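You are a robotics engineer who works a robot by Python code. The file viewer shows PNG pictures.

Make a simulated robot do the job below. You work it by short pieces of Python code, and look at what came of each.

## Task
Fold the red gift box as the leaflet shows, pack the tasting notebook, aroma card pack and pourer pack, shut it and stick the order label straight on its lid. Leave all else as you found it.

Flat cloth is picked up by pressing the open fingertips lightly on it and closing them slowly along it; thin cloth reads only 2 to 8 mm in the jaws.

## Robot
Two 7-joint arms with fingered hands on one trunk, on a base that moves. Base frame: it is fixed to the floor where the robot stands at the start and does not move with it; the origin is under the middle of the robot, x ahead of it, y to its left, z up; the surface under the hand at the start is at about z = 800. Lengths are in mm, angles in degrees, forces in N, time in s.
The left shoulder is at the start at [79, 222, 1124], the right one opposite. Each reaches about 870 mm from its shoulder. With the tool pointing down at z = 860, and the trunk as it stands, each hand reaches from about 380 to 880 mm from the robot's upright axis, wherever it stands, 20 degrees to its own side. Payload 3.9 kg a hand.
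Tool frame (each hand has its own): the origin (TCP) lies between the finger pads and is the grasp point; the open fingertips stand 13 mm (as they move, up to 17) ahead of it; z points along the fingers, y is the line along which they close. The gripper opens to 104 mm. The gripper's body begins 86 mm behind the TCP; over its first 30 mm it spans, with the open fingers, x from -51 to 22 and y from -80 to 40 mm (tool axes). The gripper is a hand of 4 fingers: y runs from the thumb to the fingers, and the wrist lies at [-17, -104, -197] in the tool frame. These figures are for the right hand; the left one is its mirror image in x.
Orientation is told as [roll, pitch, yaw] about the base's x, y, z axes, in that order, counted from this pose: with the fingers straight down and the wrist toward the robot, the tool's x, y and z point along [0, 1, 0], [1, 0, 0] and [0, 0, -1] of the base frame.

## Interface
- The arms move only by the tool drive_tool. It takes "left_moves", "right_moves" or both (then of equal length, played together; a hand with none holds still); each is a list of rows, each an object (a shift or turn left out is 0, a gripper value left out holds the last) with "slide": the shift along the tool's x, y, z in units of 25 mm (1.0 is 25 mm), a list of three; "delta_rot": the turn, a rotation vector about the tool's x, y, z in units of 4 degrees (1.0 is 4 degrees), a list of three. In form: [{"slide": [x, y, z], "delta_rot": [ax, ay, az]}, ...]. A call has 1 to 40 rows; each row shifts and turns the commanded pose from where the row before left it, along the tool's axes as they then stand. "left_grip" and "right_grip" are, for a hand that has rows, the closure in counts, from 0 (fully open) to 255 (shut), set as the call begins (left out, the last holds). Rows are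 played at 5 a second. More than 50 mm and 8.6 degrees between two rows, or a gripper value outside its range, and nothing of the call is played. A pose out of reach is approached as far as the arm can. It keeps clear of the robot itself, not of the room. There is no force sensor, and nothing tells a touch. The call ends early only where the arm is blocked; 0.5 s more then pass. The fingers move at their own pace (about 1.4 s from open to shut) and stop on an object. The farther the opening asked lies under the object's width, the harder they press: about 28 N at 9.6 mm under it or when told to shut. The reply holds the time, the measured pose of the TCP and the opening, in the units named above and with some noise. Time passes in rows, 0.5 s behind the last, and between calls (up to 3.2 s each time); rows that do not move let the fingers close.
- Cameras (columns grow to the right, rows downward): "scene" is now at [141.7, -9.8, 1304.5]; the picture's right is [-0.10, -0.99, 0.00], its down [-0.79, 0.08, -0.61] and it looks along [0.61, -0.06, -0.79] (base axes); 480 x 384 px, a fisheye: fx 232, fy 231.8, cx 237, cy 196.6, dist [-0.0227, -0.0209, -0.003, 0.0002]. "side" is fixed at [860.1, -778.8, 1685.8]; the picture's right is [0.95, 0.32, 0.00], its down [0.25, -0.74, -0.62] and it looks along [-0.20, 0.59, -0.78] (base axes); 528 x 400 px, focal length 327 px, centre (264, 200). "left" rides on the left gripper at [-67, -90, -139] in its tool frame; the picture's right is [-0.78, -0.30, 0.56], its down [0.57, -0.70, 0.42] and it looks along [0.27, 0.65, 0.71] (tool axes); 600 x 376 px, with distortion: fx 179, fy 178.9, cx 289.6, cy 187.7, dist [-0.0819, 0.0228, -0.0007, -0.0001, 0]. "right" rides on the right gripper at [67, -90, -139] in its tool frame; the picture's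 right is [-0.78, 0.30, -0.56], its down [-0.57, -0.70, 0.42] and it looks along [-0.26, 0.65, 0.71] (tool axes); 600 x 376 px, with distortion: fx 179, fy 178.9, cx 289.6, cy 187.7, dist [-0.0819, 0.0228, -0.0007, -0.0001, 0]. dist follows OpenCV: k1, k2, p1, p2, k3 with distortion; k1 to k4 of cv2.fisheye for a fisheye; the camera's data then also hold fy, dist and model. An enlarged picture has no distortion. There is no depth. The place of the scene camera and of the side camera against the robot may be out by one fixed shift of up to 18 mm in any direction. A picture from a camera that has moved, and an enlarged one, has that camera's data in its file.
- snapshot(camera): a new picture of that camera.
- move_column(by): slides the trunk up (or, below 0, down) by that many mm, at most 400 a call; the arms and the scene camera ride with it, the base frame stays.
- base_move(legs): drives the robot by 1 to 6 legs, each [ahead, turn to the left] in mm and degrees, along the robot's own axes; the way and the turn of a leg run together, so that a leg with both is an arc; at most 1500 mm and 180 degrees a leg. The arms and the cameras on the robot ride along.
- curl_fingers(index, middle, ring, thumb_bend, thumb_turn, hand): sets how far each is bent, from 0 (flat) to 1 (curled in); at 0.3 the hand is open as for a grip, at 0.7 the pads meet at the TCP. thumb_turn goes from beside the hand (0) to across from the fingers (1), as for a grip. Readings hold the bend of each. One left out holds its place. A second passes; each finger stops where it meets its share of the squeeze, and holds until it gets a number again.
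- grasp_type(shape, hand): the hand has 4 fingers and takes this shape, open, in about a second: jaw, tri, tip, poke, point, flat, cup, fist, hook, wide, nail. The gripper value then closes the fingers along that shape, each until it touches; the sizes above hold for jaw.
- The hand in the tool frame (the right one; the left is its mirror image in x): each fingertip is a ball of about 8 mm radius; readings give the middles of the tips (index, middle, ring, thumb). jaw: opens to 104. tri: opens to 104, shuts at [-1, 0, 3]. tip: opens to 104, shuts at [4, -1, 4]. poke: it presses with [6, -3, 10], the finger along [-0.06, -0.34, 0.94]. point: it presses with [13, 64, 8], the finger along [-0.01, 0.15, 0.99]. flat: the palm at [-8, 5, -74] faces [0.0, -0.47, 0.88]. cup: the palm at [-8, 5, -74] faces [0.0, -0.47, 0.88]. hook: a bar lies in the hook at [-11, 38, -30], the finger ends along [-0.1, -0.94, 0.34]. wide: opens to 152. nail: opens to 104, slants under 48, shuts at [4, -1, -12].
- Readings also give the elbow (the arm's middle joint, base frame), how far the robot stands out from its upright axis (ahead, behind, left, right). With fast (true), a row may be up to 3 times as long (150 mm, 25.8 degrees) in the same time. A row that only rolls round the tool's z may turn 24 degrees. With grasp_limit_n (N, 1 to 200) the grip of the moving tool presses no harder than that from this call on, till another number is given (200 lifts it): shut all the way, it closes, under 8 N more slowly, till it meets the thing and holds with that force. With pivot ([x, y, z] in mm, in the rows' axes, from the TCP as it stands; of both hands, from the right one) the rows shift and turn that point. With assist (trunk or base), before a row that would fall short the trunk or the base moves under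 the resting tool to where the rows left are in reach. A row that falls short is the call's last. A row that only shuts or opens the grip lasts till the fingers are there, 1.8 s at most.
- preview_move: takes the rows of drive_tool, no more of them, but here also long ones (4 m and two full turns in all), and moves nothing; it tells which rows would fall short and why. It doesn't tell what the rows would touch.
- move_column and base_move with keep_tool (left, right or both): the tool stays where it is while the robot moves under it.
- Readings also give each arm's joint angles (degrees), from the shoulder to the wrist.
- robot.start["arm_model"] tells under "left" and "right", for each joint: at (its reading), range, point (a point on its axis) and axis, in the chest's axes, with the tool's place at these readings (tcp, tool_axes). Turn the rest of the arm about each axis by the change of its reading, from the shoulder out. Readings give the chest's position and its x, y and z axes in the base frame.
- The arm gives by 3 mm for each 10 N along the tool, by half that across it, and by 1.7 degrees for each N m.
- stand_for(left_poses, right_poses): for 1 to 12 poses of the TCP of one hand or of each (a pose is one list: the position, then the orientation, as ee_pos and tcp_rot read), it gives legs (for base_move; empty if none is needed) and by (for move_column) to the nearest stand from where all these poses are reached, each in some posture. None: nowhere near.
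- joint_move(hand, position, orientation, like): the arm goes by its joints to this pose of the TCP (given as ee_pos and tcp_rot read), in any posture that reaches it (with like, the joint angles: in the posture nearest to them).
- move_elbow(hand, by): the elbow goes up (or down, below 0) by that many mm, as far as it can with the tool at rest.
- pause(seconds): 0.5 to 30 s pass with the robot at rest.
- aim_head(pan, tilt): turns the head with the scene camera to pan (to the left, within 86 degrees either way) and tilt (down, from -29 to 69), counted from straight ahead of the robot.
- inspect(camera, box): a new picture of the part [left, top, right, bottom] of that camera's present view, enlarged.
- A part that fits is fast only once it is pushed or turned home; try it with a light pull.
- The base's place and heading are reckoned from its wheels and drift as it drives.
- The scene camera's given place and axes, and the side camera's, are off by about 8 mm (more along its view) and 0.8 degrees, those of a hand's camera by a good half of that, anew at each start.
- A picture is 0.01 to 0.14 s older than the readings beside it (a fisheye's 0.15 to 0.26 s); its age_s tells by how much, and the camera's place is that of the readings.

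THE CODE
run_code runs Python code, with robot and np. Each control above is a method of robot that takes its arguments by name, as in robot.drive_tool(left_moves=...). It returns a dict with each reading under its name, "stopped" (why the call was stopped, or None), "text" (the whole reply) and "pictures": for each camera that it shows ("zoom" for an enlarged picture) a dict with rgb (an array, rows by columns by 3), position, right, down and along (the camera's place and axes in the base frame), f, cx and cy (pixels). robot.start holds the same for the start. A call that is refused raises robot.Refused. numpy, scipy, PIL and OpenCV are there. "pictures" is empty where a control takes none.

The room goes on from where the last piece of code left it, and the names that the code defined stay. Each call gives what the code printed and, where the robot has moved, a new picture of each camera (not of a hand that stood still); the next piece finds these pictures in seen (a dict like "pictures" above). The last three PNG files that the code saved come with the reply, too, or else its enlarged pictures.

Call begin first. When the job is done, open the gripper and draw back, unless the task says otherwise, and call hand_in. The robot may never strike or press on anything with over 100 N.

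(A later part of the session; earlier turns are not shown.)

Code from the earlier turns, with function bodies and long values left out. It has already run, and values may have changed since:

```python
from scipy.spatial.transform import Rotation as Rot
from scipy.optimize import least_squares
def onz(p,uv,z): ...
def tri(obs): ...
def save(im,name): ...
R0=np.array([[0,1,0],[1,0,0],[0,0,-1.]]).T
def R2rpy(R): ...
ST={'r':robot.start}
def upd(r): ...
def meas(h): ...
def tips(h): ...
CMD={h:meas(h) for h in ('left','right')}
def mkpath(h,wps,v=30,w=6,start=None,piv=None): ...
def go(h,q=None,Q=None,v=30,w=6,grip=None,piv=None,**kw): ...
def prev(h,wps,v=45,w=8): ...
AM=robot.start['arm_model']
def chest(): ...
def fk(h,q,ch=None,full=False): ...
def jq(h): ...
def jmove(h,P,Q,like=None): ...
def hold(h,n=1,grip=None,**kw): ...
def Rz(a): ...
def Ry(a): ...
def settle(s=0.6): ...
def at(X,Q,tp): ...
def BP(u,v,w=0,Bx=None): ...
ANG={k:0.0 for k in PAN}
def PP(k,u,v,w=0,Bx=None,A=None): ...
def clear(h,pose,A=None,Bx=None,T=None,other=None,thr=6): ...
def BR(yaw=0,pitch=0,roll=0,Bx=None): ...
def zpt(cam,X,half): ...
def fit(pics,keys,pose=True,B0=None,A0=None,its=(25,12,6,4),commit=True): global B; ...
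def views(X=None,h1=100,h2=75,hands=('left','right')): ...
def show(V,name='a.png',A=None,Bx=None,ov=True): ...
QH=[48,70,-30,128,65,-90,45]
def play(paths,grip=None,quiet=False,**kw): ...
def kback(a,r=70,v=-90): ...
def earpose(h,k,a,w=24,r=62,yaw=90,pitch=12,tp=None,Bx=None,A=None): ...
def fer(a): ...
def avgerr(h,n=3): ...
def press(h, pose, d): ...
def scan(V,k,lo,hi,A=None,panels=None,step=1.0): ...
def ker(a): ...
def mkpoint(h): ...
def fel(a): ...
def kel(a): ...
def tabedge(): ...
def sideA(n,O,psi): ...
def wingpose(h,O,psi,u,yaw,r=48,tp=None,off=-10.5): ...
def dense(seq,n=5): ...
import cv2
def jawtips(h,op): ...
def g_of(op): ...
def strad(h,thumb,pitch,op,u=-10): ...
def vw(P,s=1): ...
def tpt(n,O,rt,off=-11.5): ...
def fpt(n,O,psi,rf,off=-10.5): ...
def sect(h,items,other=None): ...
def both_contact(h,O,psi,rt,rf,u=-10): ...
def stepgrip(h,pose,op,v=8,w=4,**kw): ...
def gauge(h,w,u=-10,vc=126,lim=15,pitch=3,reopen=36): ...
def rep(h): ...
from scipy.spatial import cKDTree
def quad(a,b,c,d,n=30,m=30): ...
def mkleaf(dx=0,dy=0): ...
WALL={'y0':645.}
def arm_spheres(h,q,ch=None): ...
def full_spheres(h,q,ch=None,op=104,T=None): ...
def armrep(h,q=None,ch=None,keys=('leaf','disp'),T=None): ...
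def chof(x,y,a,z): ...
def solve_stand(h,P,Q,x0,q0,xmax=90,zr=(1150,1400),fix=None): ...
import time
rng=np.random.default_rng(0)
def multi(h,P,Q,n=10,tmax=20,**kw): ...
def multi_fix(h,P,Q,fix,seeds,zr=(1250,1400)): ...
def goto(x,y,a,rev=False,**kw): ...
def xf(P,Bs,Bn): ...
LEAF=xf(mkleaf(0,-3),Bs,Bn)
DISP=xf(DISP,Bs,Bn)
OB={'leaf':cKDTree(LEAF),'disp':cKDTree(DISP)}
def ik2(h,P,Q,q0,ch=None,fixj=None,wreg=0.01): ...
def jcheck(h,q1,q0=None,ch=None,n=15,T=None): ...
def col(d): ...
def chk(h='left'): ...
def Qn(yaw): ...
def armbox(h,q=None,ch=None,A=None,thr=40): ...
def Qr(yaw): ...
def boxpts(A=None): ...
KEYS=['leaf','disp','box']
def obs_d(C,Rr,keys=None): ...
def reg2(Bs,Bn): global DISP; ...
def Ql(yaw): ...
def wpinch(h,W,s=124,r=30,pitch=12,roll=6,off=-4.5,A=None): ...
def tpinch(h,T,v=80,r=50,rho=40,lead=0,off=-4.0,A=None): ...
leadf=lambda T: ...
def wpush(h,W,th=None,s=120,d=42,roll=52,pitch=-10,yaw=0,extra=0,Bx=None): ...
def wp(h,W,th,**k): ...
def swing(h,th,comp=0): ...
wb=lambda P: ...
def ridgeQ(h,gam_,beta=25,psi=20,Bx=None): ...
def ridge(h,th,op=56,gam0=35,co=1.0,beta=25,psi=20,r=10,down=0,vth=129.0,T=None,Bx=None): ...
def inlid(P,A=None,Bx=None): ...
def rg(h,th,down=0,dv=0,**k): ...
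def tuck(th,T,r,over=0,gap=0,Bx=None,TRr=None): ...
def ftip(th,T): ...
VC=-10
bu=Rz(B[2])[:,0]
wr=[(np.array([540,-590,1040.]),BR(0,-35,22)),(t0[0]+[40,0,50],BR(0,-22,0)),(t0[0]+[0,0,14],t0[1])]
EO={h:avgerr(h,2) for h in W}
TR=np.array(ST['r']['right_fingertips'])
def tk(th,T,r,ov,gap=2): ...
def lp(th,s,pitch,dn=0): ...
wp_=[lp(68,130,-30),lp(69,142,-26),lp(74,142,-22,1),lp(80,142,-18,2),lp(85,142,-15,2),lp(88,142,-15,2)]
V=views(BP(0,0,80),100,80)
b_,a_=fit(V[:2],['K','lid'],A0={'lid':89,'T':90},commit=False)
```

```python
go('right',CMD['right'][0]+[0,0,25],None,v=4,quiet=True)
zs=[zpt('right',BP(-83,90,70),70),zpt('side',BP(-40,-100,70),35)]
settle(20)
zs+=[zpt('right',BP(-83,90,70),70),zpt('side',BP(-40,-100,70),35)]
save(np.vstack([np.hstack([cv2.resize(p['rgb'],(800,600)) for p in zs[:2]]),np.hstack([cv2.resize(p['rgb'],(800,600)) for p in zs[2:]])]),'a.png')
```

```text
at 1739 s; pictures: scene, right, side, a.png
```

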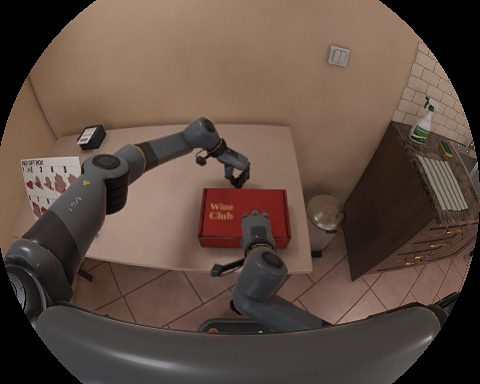

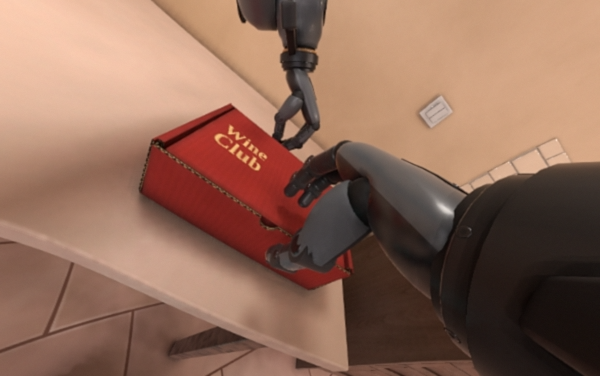

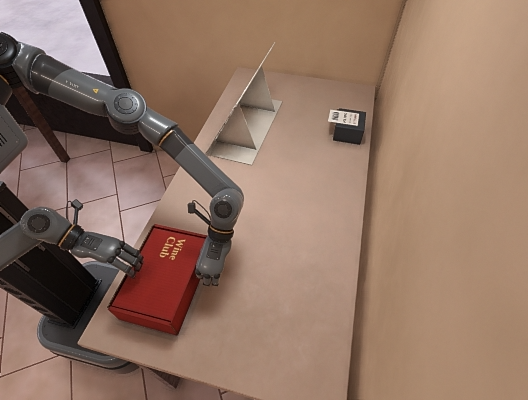

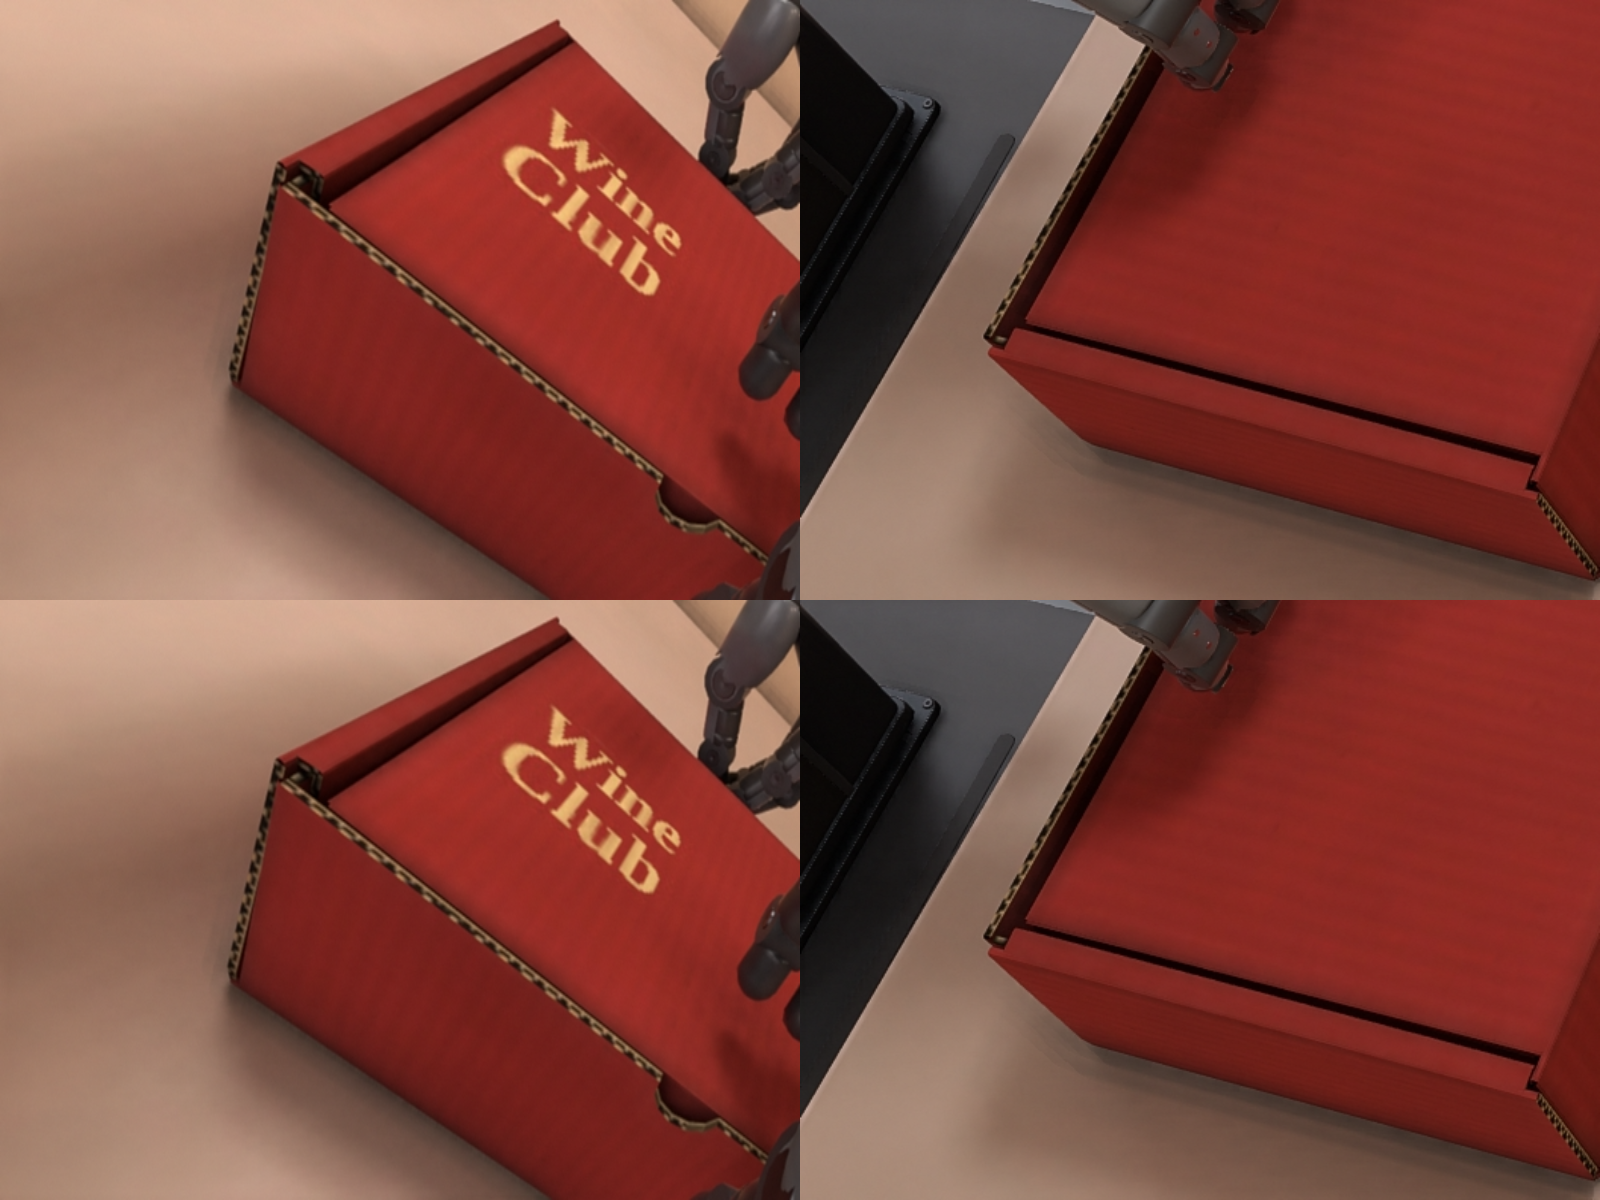

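```python
ANG.update({'lid':90.5,'K':90.3,'T':89,'WL':90,'WR':90})
play({'left':mkpath('left',[(CMD['left'][0]+[0,30,130],None)],v=20),'right':mkpath('right',[(CMD['right'][0]+[20,-60,70],None)],v=15)})
zd=zpt('side',np.array([810,325,860.]),33); zc=zpt('scene',np.array([810,325,860.]),24)
save(np.hstack([cv2.resize(p['rgb'],(880,700)) for p in (zd,zc)]),'a.png')
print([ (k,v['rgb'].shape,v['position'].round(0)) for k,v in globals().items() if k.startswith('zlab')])
save(np.hstack([cv2.resize(globals()[k]['rgb'],(640,500)) for k in ('zlab1','zlab2','zlab3')]),'b.png')
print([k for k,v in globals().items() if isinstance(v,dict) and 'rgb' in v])
```

```text
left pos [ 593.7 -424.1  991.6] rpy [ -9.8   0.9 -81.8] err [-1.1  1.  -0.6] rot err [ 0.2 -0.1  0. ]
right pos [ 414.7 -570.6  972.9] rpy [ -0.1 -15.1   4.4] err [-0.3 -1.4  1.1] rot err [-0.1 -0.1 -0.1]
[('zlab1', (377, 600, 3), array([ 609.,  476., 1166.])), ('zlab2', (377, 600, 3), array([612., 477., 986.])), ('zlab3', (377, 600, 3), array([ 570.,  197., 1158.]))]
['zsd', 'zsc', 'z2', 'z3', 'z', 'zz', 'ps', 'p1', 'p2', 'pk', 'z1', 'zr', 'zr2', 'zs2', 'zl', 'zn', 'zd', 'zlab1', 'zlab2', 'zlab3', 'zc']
at 1741 s; pictures: scene, right, left, side, a.png, b.png
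```

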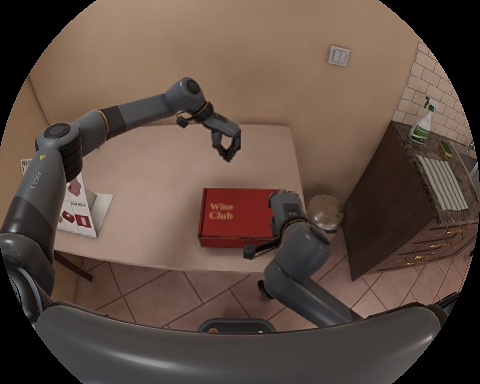

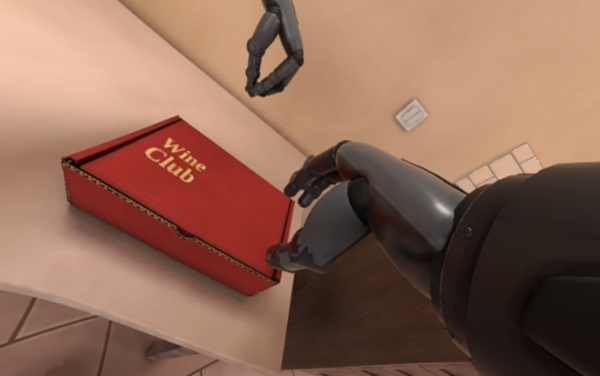

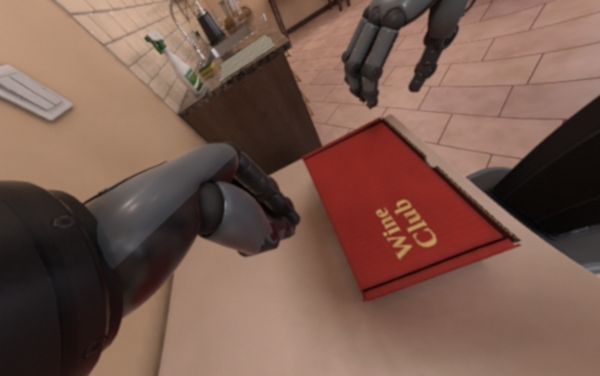

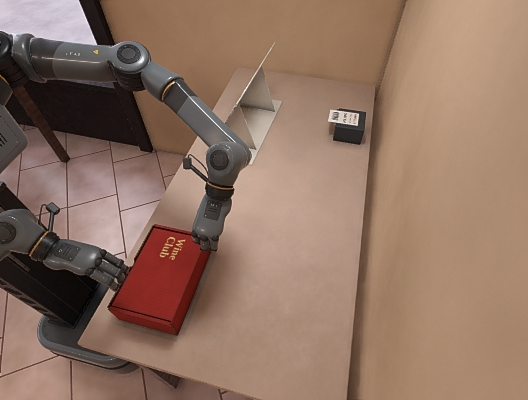

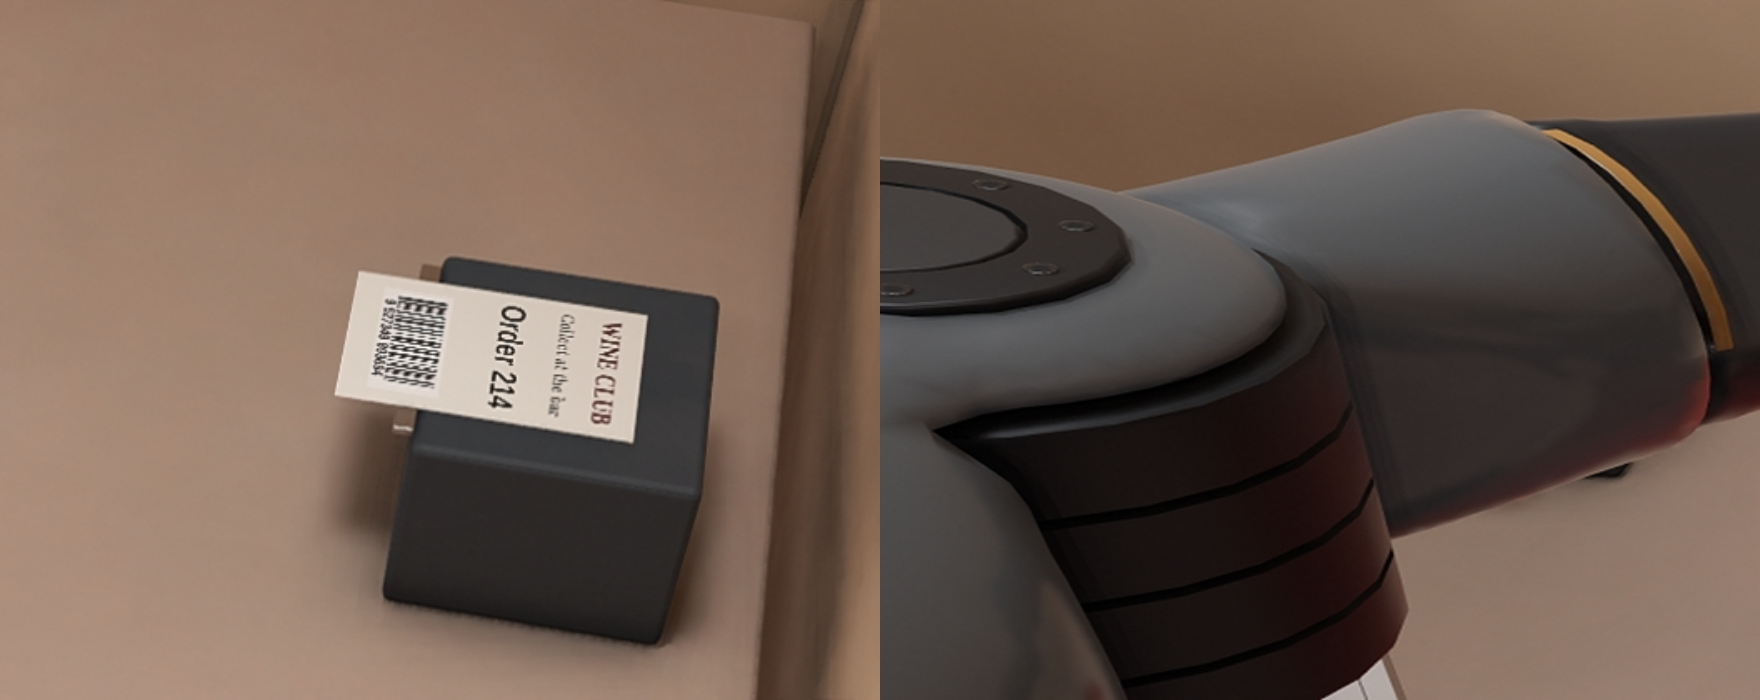

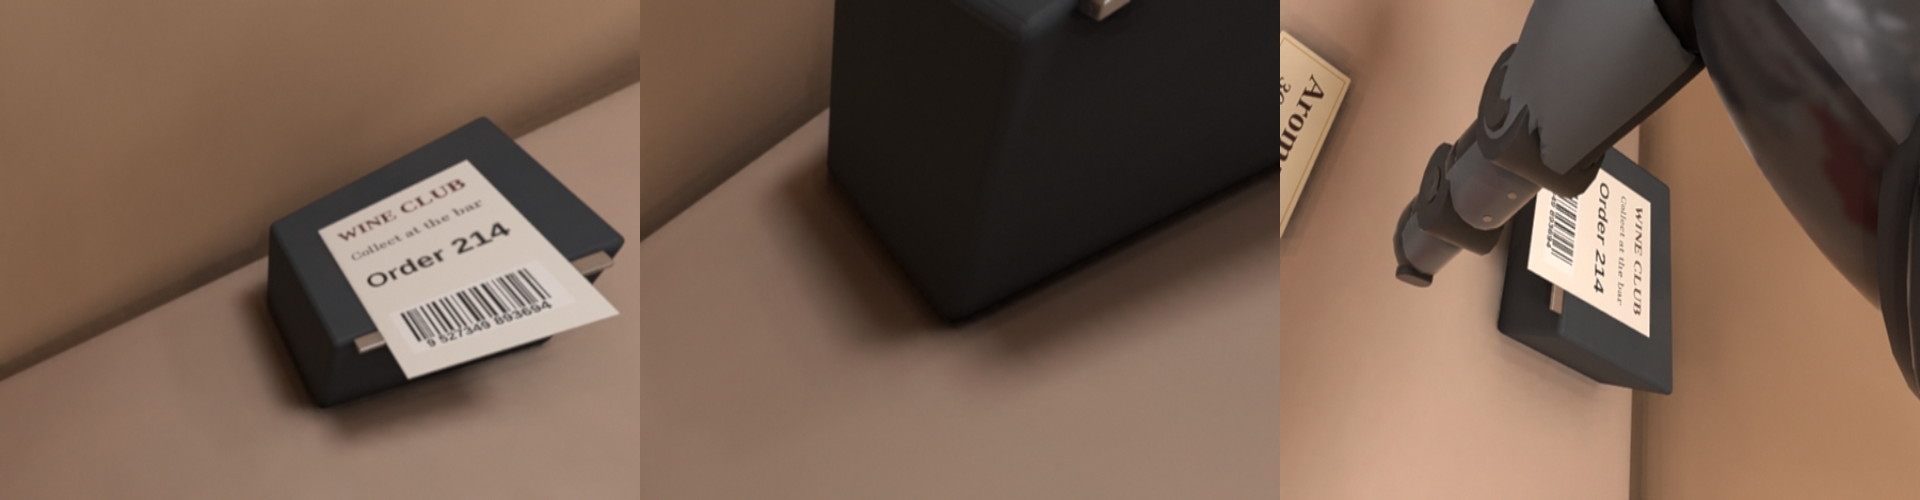

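```python
print(KEYS, {k:(np.array(v).min(0).round(0),np.array(v).max(0).round(0)) if isinstance(v,np.ndarray) else type(v) for k,v in OB.items()})
print(LEAF.min(0),LEAF.max(0),DISP.min(0),DISP.max(0), WALL if not isinstance(WALL,np.ndarray) else WALL.shape)
print({k:v for k,v in ST['r'].items() if k not in ('pictures','text')})
```

```text
['leaf', 'disp', 'box'] {'leaf': <class 'scipy.spatial._ckdtree.cKDTree'>, 'disp': <class 'scipy.spatial._ckdtree.cKDTree'>, 'box': <class 'scipy.spatial._ckdtree.cKDTree'>}
[360.1   8.9 803. ] [ 554.8  433.9 1068. ] [799.  248.9 820. ] [921.1 380.8 885. ] {'y0': 700}
{'stopped': None, 't': 1740.6, 'left_ee_pos': [593.7, -424.1, 991.6], 'left_tcp_rot': [-9.8, 0.9, -81.8], 'left_gripper_width': 0.0, 'left_shape': 'jaw', 'left_bend': [0.71, 0.71, 0.71, 0.74, 1.0], 'left_fingertips': [[-7.2, 4.0, 4.2], [11.3, 2.1, 3.2], [30.5, 3.9, 0.7], [1.3, -2.1, 1.1]], 'left_joint angles': [77.5, 39.0, -92.1, 54.1, -39.7, 62.2, 107.5], 'left_elbow': [327.7, -167.6, 1265.7], 'right_ee_pos': [414.7, -570.6, 972.9], 'right_tcp_rot': [-0.1, -15.1, 4.4], 'right_gripper_width': 54.5, 'right_shape': 'jaw', 'right_bend': [0.49, 0.49, 0.48, 0.5, 1.0], 'right_fingertips': [[9.9, 34.9, 4.4], [-10.9, 35.3, 4.3], [-32.7, 35.5, 0.5], [0.8, -36.3, 3.4]], 'right_joint angles': [-11.0, 28.5, -49.5, 136.6, -31.9, -75.9, 54.2], 'right_elbow': [59.9, -851.4, 1023.4], "left joints allow a turn about the tool's z of": [30.0, -50.0], "right joints allow a turn about the tool's z of": [60.0, -330.0], 'trunk travel left (down, up)': [-738.0, 202.0], 'robot x, y, heading': [-3.3, -513.2, 5.6], 'stands out': [704.0, 242.0, 388.0, 416.0], 'chest position': [-2.8, -515.0, 1284.8], 'chest axes': [[0.9956, 0.0934, 0.0], [-0.0934, 0.9956, 0.0], [0.0, 0.0, 1.0]], 'head pan, tilt':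 [0.0, 55.0]}
at 1741 s; pictures: none, as the robot has not moved
```

```python
OB['box']=cKDTree(boxpts())
wl=[(np.array([560,-330,1010.]),BR(-30,-10)),(np.array([540,-280,1010.]),BR(20,-35))]
prev('left',wl); play({'left':mkpath('left',wl,v=20,w=6)}); print(armrep('left'),jq('left'),ST['r']['left_elbow'])
upd(robot.aim_head(pan=40,tilt=30)); settle(0.5)
XL=np.array([820,315,870.])
zd=zpt('side',XL,33); zc=zpt('scene',XL,30); zh=zpt('left',XL,32)
save(np.hstack([cv2.resize(p['rgb'],None,fx=1.3,fy=1.3,interpolation=cv2.INTER_CUBIC) for p in (zd,)]),'a.png')
save(cv2.resize(zc['rgb'],None,fx=2,fy=2,interpolation=cv2.INTER_CUBIC),'b.png'); save(cv2.resize(zh['rgb'],None,fx=2,fy=2,interpolation=cv2.INTER_CUBIC),'c.png')
print([p['rgb'].shape for p in (zd,zc,zh)])
```

```text
every row is in reach
left fingertips at the last pose, as now bent (base frame): [[548.0, -283.0, 1008.0], [539.0, -268.0, 1008.0], [531.0, -251.0, 1011.0], [539.0, -279.0, 1007.0]]
left pos [ 540.  -278.7 1007.2] rpy [  0.2 -35.3  24.4] err [ 0.   1.3 -2.8] rot err [ 0.3 -0.2 -0. ]
{'leaf': ('ring1', 249), 'disp': ('ring2', 572), 'box': ('index3', 136), 'lwall': ('elb', 701), 'bwall': ('index2', 449)} [  81.1   61.9 -121.6  124.6   -3.9  -89.9  135.9] [264.4, -76.5, 1310.1]
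[(400, 528, 3), (480, 480, 3), (377, 600, 3)]
at 1747 s; pictures: scene, left, side, a.png, b.png, c.png
```

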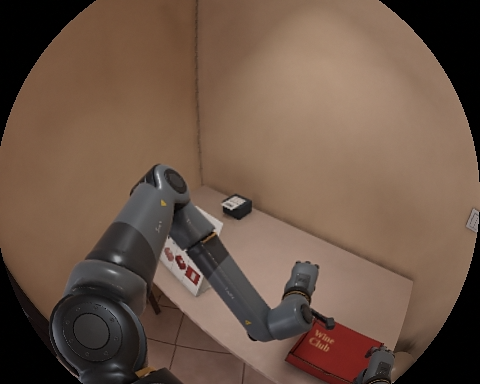

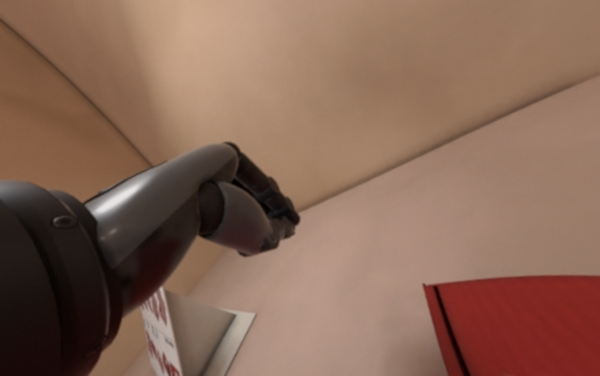

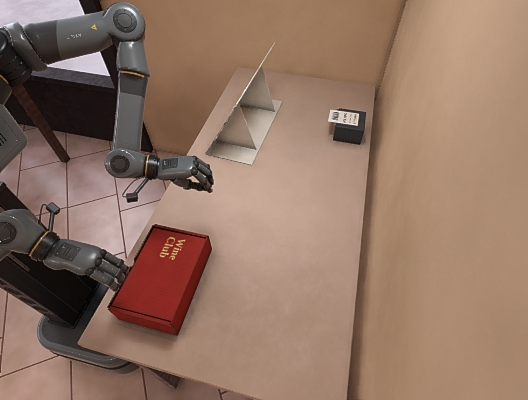

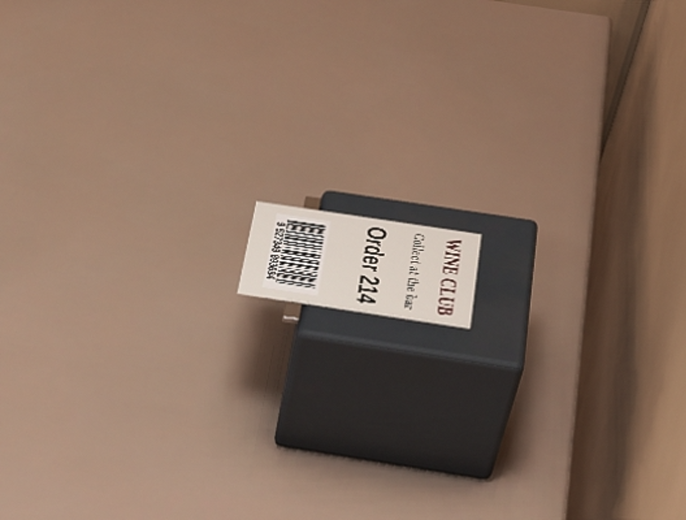

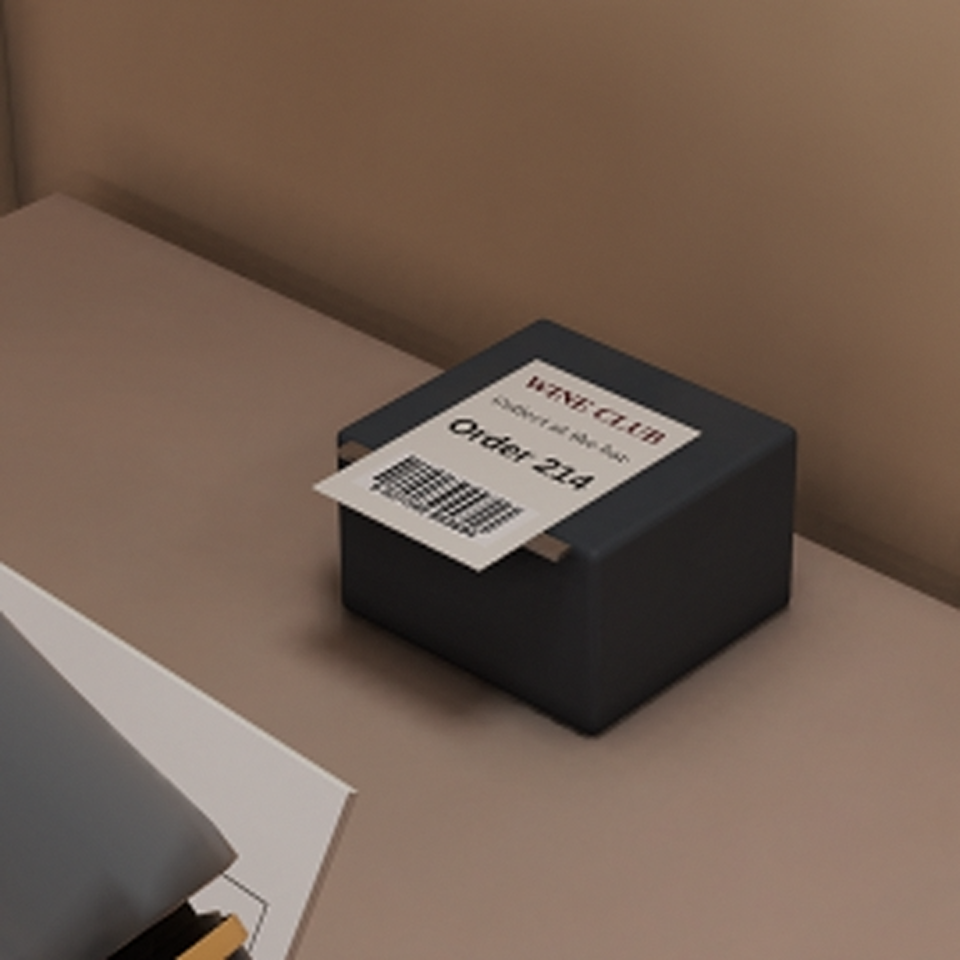

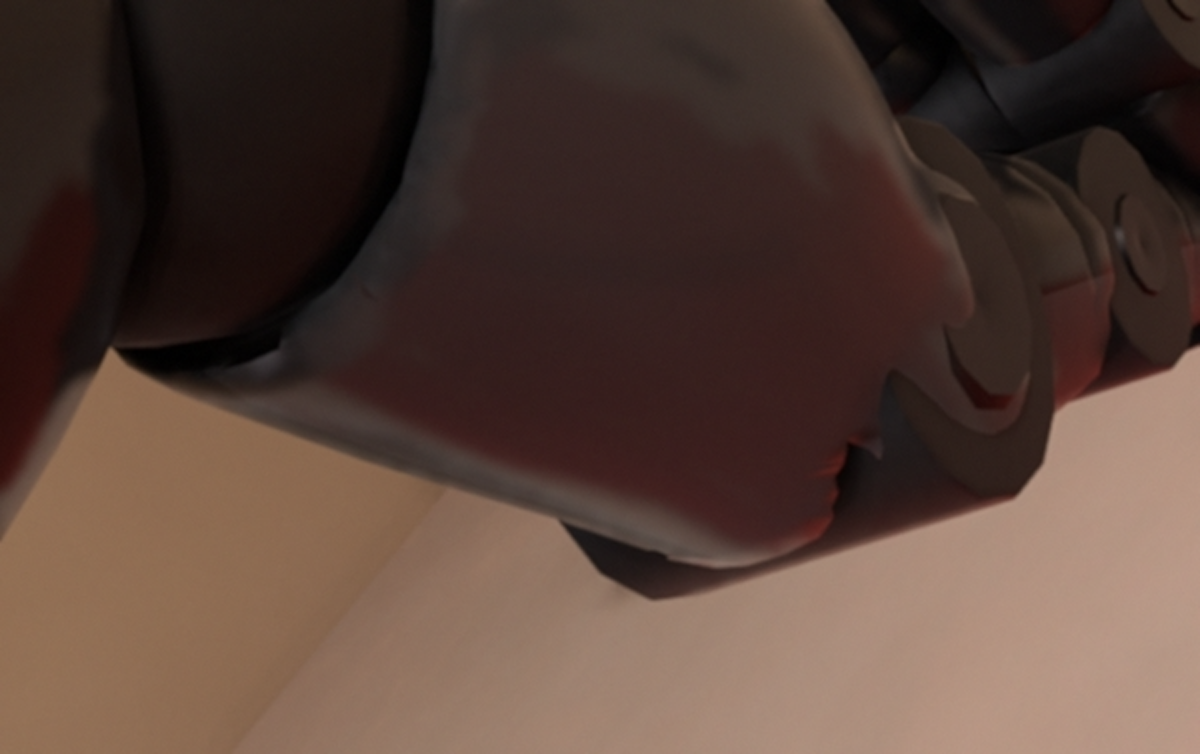

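```python
sc=lambda uv,s:(np.array(uv,float)+0.5)/s-0.5
pts={'FL':((257,202),(313,487)),'FR':((237,295),(479,572)),'BR':((471,329),(702,433)),'BL':((482,233),(536,358)),
'dFRt':((297,334),(592,553)),'dBRt':((523,368),(794,432)),'dFRb':((277,443),(594,735)),'dBRb':((490,478),(788,606)),'barR':((283,322),(559,559))}
LP={}
for k,(a,b) in pts.items():
    X,e=tri([(zd,sc(a,1.3)),(zc,sc(b,2))]); LP[k]=X; print(k,X.round(1),np.round(e,1))
for k in ('dFRb','dBRb'): print(k,onz(zd,sc(pts[k][0],1.3),800),onz(zc,sc(pts[k][1],2),800))
for z in (870,875,880,885):
    C=np.array([onz(zd,sc(pts[k][0],1.3),z) for k in ('FL','FR','BR','BL')]).reshape(4,3); d=C[2]+C[3]-C[0]-C[1]
    print(z,C[:2].mean(0).round(1),'w',np.linalg.norm(C[0]-C[1]).round(1),'len',(np.linalg.norm(d)/2).round(1),'yaw',np.degrees(np.arctan2(d[1],d[0])).round(1), 'dtop',onz(zd,sc(pts['dFRt'][0],1.3),z))
```

```text
FL [771.2 343.1 872.1] [0.6 0.6]
FR [776.7 268.4 871.5] [0.6 0.6]
BR [889.4 277.6 872. ] [0.5 0.5]
BL [883.1 352.6 872.5] [0.5 0.5]
dFRt [810.3 250.5 871.1] [1.5 1.5]
dBRt [917.4 260.8 868.3] [0.2 0.2]
dFRb [811.5 250.5 799.7] [0. 0.]
dBRb [917.4 260.4 797.3] [0.5 0.5]
barR [802.  257.6 869.9] [0.8 0.8]
dFRb [[811.5 250.3 800. ]] [[811.2 250.2 800. ]]
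dBRb [[917.4 258.  800. ]] [[914. 257. 800.]]
870 [773.8 307.1 870. ] w 75.7 len 113.0 yaw 5.2 dtop [[810.2 249.5 870. ]]
875 [774.4 300.5 875. ] w 75.3 len 112.3 yaw 5.2 dtop [[810.6 243.2 875. ]]
880 [775.  293.9 880. ] w 74.8 len 111.6 yaw 5.2 dtop [[811. 237. 880.]]
885 [775.6 287.3 885. ] w 74.3 len 110.9 yaw 5.2 dtop [[811.4 230.8 885. ]]
at 1747 s; pictures: none, as the robot has not moved
```

```python
LF=np.array([774,305.7,871.8]); LY=5.0
def Qpu(az,tilt): return Rz(az)@Ry(-90+tilt)@R0@Rz(180)
def lgrasp(h,azo=0,tilt=10,dep=12.5,dv=0,LF_=None,LY_=None):
    LF_=LF if LF_ is None else LF_; LY_=LY if LY_ is None else LY_
    Q=Qpu(LY_+azo,tilt); return at(LF_+Rz(LY_)@[dep,dv,0],Q,[0,-2,3.5]),Q
print(Qpu(0,0).round(2))
def stand2(h,P,Q,x0,q0,clr=80):
    rg_=np.array(AM[h]['range']); mid=rg_.mean(1); hw=(rg_[:,1]-rg_[:,0])/2
    def f(z):
        q=z[:7]; s=z[7:]; ch=chof(*s)
        C,Rr,N,p,R=full_spheres(h,q,ch,op=30); d=obs_d(C,Rr); arm=np.isin(N,['sh','upper','elb','fore','wr'])
        r=[(p-P)*3,np.degrees(Rot.from_matrix(Q@R.T).as_rotvec())*10]
        for k in ('leaf','lwall','bwall'): r.append([max(0,clr-d[k][arm].min())])
        r.append([max(0,870-(C[arm,2]-Rr[arm]).min())])
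        r.append(np.maximum(0,np.abs(q-mid)-(hw-22))*3); r.append([max(0,45-q[3])*2])
        edge=295-0.061*s[1]
        r.append([max(0,s[0]-(edge-200))*3,max(0,1130-s[3]),max(0,s[3]-1400),max(0,s[1]-250)*2,s[2]*0.1]); r.append((q-QH)*0.02)
        return np.concatenate(r)
    r=least_squares(f,np.r_[q0,x0],max_nfev=40,x_scale=np.r_[[1]*7,5,5,1,5])
    return r.cost,r.x[:7],r.x[7:],armrep(h,r.x[:7],chof(*r.x[7:]),T=jawtips(h,30))
RES={}
t00=time.time()
for h,azo in (('right',25),('left',0),('right',0)):
    P,Q=lgrasp(h,azo); out=[]; t0_=time.time()
    for i in range(14):
        if time.time()-t0_>14: break
        x0=[90,rng.uniform(-150,250),rng.uniform(10,60) if h=='right' else rng.uniform(-50,10),rng.uniform(1200,1380)]
        q0=np.array([rng.uniform(10,90),rng.uniform(10,100),rng.uniform(-110,30),rng.uniform(40,90),rng.uniform(-130,130),rng.uniform(-90,90),rng.uniform(-150,150)])
        q0=ik2(h,P,Q,q0,chof(*x0))[0]; out.append(stand2(h,P,Q,x0,q0))
    out.sort(key=lambda b:b[0]); RES[h,azo]=out
    for o in out[:4]: print(h,azo,round(o[0]),o[1].round(0),o[2].round(0),o[3]['leaf'])
```

```text
[[ 0. -0.  1.]
 [-1. -0.  0.]
 [ 0. -1. -0.]]
right 25 15 [  94.   30. -125.   72. -132.   18.   89.] [  80.  249.    9. 1239.] ('wr', 78)
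right 25 16 [  86.   36. -118.   73. -138.   21.   87.] [  80.  250.   12. 1265.] ('wr', 78)
right 25 17 [  77.   46. -106.   78. -142.   26.   80.] [  80.  247.   17. 1270.] ('wr', 77)
right 25 22 [  61.   68. -125.   88.   -3.  -38.  -34.] [  91.   66.   58. 1336.] ('wr', 78)
left 0 75 [  10.   96. -111.   90.  -32.  -42.   18.] [  89.  101.  -65. 1347.] ('wr', 70)
left 0 80 [  26.   92. -125.   94.  -14.  -45.   15.] [  80.  245.  -76. 1366.] ('wr', 70)
left 0 80 [   1.  110. -103.  105.  -30.  -42.   19.] [  85.  158.  -72. 1277.] ('wr', 70)
left 0 111 [  84.   43. -121.   75. -141.   30.  104.] [  91.   67.    0. 1281.] ('fore', 67)
right 0 113 [  34.   83. -124.   89.   -0.  -45.    3.] [  84.  170.   83. 1393.] ('wr', 68)
right 0 114 [  35.   86. -125.   92.   -1.  -46.    2.] [  84.  169.   84. 1381.] ('wr', 68)
right 0 115 [  35.   85. -125.   92.    0.  -46.    2.] [  85.  159.   85. 1381.] ('wr', 68)
right 0 116 [  36.   85. -125.   92.    1.  -46.    2.] [  85.  159.   84. 1382.] ('fore', 68)
at 1747 s; pictures: none, as the robot has not moved
```

```python
def sweep_clr(C,Rr):
    out=1e9
    for dz in (0,30,60,90,130): out=np.minimum(out,OB['leaf'].query(C+[0,0,dz])[0]-Rr)
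    return out
def stand3(h,P,Q,x0,q0,clr=90):
    rg_=np.array(AM[h]['range']); mid=rg_.mean(1); hw=(rg_[:,1]-rg_[:,0])/2
    def f(z):
        q=z[:7]; s=z[7:]; ch=chof(*s)
        C,Rr,N,p,R=full_spheres(h,q,ch,op=30); d=sweep_clr(C,Rr)
        r=[(p-P)*3,np.degrees(Rot.from_matrix(Q@R.T).as_rotvec())*10]
        for nm in ('upper','fore','wr'): r.append([max(0,clr-d[N==nm].min())])
        r.append(np.maximum(0,np.abs(q-mid)-(hw-25))*3); r.append([max(0,62-q[3])*2, max(0,32-abs(q[5]))*2])
        edge=295-0.061*s[1]
        r.append([max(0,s[0]-(edge-210))*3,max(0,1180-s[3]),max(0,s[3]-1330),max(0,s[1]-150)*2,s[2]*0.1]); r.append((q-QH)*0.02)
        return np.concatenate(r)
    r=least_squares(f,np.r_[q0,x0],max_nfev=40,x_scale=np.r_[[1]*7,5,5,1,5])
    C,Rr,N,p,R=full_spheres(h,r.x[:7],chof(*r.x[7:]),op=30); d=sweep_clr(C,Rr)
    return r.cost,r.x[:7],r.x[7:],{nm:int(d[N==nm].min()) for nm in ('upper','elb','fore','wr','wrist','cam')}
for azo,tilt in ((0,22),(8,24)):
    P,Q=lgrasp('left',azo,tilt,dep=-20)
    for q0,x0 in (([84,43,-121,75,39,-30,-76],[85,67,0,1280]),([10,96,-111,90,-32,-42,18],[85,100,-65,1330]),([60,70,-115,85,0,-40,-30],[85,100,-30,1300]),([84,43,-121,75,-141,30,104],[85,67,0,1280])):
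        q0=ik2('left',P,Q,np.array(q0,float),chof(*x0))[0]; o=stand3('left',P,Q,x0,q0); RES[azo,tilt,tuple(x0),int(q0[4])]=o
        print(azo,tilt,round(o[0]),o[1].round(0),o[2].round(0),o[3])
```

```text
0 22 762 [  23.  106. -122.   98.  -37.  -27.   24.] [  76.  150.  -70. 1331.] {'upper': 240, 'elb': 264, 'fore': 85, 'wr': 56, 'wrist': 65, 'cam': 114}
0 22 762 [  23.  106. -122.   98.  -37.  -27.   24.] [  76.  150.  -70. 1331.] {'upper': 240, 'elb': 264, 'fore': 85, 'wr': 56, 'wrist': 65, 'cam': 114}
0 22 762 [  23.  106. -122.   98.  -37.  -27.   24.] [  76.  150.  -70. 1331.] {'upper': 240, 'elb': 264, 'fore': 85, 'wr': 56, 'wrist': 65, 'cam': 114}
0 22 922 [  88.   44. -122.   75. -108.   32.   79.] [  77.  131.   -3. 1273.] {'upper': 179, 'elb': 163, 'fore': 88, 'wr': 51, 'wrist': 67, 'cam': 116}
8 24 5231 [  75.   56. -125.   92.   43.  -39.  -60.] [  76.  151.  -18. 1331.] {'upper': 192, 'elb': 177, 'fore': 32, 'wr': 22, 'wrist': 92, 'cam': 130}
8 24 476 [  24.  107. -122.  100.  -27.  -24.   21.] [  76.  150.  -71. 1332.] {'upper': 242, 'elb': 269, 'fore': 83, 'wr': 67, 'wrist': 74, 'cam': 114}
8 24 476 [  24.  107. -122.  100.  -27.  -24.   21.] [  76.  150.  -71. 1332.] {'upper': 242, 'elb': 269, 'fore': 83, 'wr': 67, 'wrist': 74, 'cam': 114}
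8 24 511 [  83.   48. -119.   71. -106.   32.   75.] [  81.   52.   -2. 1293.] {'upper': 184, 'elb': 168, 'fore': 88, 'wr': 61, 'wrist': 76, 'cam': 116}
at 1747 s; pictures: none, as the robot has not moved
```

```python
AZO,TILT=4,23
P,Q=lgrasp('left',AZO,TILT,dep=-20); oB=stand3('left',P,Q,[81,52,-2,1290],np.array([83,48,-119,71,-106,32,75.])); print(oB)
qB=oB[1]; sB=oB[2]
wr=[(np.array([430,-790,1000.]),BR(0,-15))]; prev('right',wr); play({'right':mkpath('right',wr,v=25)})
upd(robot.aim_head(pan=0,tilt=50))
col(190)
q0=jq('left')
for t in np.linspace(0,1,6):
    q=q0+(qB-q0)*t; p,R=fk('left',q); print(p.round(0),R[:,2].round(2),armrep('left',q,T=jawtips('left',0))['leaf'])
PB,QB=fk('left',qB); print(PB,R2rpy(QB))
```

```text
(np.float64(715.026175154989), array([  87.2,   45.9, -122. ,   74. , -105.7,   31.6,   76.3]), array([  79.7,   87.1,   -1.9, 1275.4]), {'upper': 182, 'elb': 166, 'fore': 87, 'wr': 56, 'wrist': 71, 'cam': 118})
right hand would fall short: row 3, 4, 5 (row 3: joint 4 at its end (1 is at the shoulder); short by 41.0 mm and 0.0 degrees; another posture of the arm reaches the last pose; with assist the robot looks for a place from which the rows are in reach)
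right fingertips at the last pose, as now bent (base frame): [[463.0, -777.0, 1006.0], [464.0, -798.0, 1006.0], [466.0, -820.0, 1009.0], [395.0, -792.0, 988.0]]
REPLY: ['right hand out of reach, approached as far as the arm can: row 4 (row 4: joint 4 at its end (1 is at the shoulder); short by 9.0 mm and 0.0 degrees)']
right cmd was [ 430. -790. 1000.] meas [ 418.5 -659.   981.6] [-31.3   9.4 -29.2 143.9 -22.7 -63.   20.5]
Traceback (most recent call last):
  File "code224", line 4, in <module>
    wr=[(np.array([430,-790,1000.]),BR(0,-15))]; prev('right',wr); play({'right':mkpath('right',wr,v=25)})
                                                                   ~~~~^^^^^^^^^^^^^^^^^^^^^^^^^^^^^^^^^^^
  File "code38", line 20, in play
    raise RuntimeError('stopped')
RuntimeError: stopped
at 1749 s; pictures: scene, right, side
```

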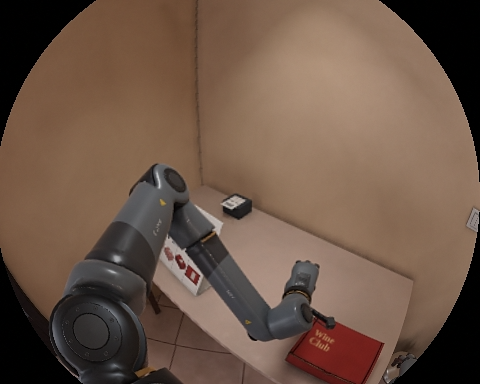

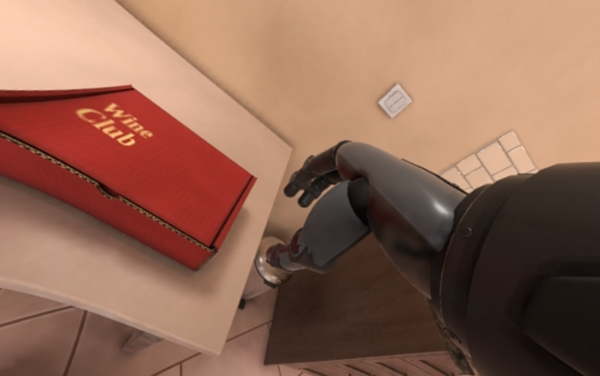

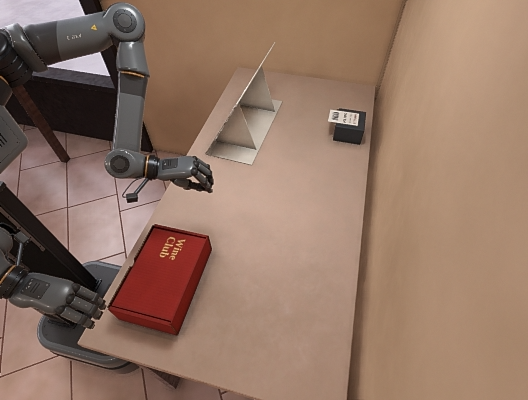

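```python
wr=[(np.array([480,-680,985.]),BR(0,-15)),(np.array([510,-780,985.]),BR(0,-15))]; r_=prev('right',wr)
if 'every row' in r_['text']: play({'right':mkpath('right',wr,v=25)})
upd(robot.aim_head(pan=0,tilt=50))
col(190)
q0=jq('left')
for t in np.linspace(0,1,6):
    q=q0+(qB-q0)*t; p,R=fk('left',q); print(p.round(0),R[:,2].round(2),armrep('left',q,T=jawtips('left',0))['leaf'])
PB,QB=fk('left',qB); print(PB,R2rpy(QB))
```

```text
every row is in reach
right fingertips at the last pose, as now bent (base frame): [[545.0, -766.0, 992.0], [547.0, -787.0, 991.0], [549.0, -809.0, 994.0], [477.0, -781.0, 974.0]]
right pos [ 511.8 -779.3  988.8] rpy [  0.5 -15.3   4.4] err [1.8 0.7 3.8] rot err [ 0.5 -0.3  0. ]
col [-3.3, -514.3, 1473.4] L [ 539.8 -280.  1198.4] R [ 512.3 -777.9 1177.9]
[ 540. -281. 1199.] [ 0.5  0.2 -0.8] ('ring3', 287)
[ 581. -366. 1197.] [ 0.6  0.1 -0.8] ('wr', 320)
[ 583. -421. 1169.] [ 0.7  0.  -0.7] ('wr', 287)
[ 576. -414. 1113.] [ 0.8  0.  -0.7] ('wr', 270)
[ 593. -337. 1064.] [ 0.8  0.1 -0.6] ('cam', 246)
[ 638. -214. 1070.] [ 0.9  0.3 -0.4] ('cam', 211)
[ 638.  -214.1 1069.5] [  -0.5   65.9 -163.9]
at 1756 s; pictures: scene, right, left, side
```

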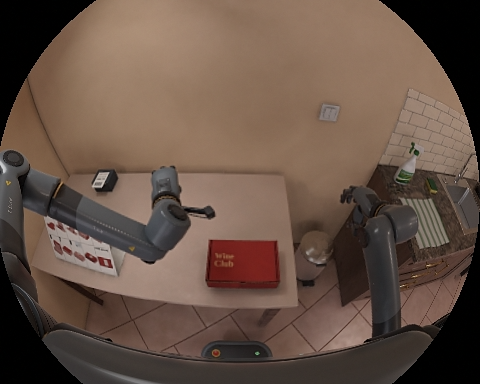

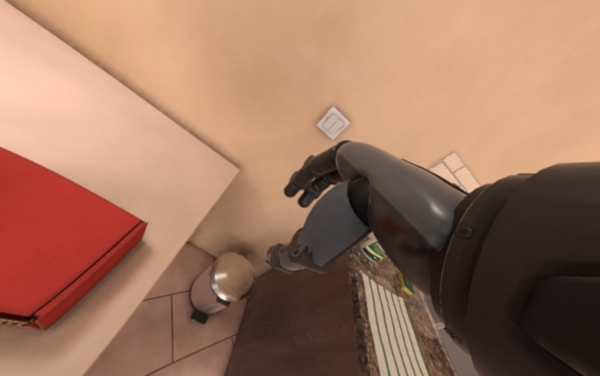

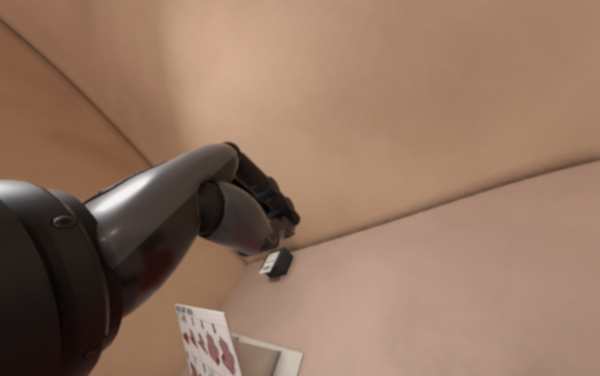

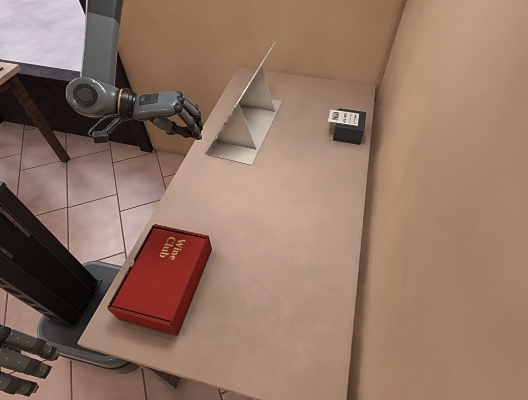

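```python
V=views(BP(0,0,60),75,55,hands=()); fit(V,[],commit=True)
jmove('left',PB,QB,like=qB)
hold('left',5,g_of(26),grasp_limit_n=6); settle(1.0)
print(ST['r']['left_fingertips'],ST['r']['left_gripper_width'],ST['r']['stands out'],ST['r']['left_elbow'],chest()[0])
X=meas('left')[0]; zs=[zpt('side',X,45),zpt('scene',X,40)]
save(np.hstack([cv2.resize(zs[0]['rgb'],(924,700)),cv2.resize(zs[1]['rgb'],(700,700))]),'a.png')
```

```text
B [484.1, -492.3, 4.5] {} n [211, 187] med 0.43
left pos [ 637.6 -212.9 1068.4] rpy [  -0.3   65.9 -163.7] err [-0.4  1.2 -1.1] rot err [-0.1 -0.   0. ]
[  86.2   46.4 -120.5   74.  -106.8   32.3   76.3]
[[-8.5, 21.1, 4.0], [11.1, 20.7, 3.8], [30.4, 21.6, 0.6], [-0.4, -22.0, 3.2]] 26.7 [690.0, 242.0, 419.0, 389.0] [319.4, -142.1, 1496.7] [  -2.1 -514.4 1474.8]
at 1762 s; pictures: scene, left, side, a.png
```

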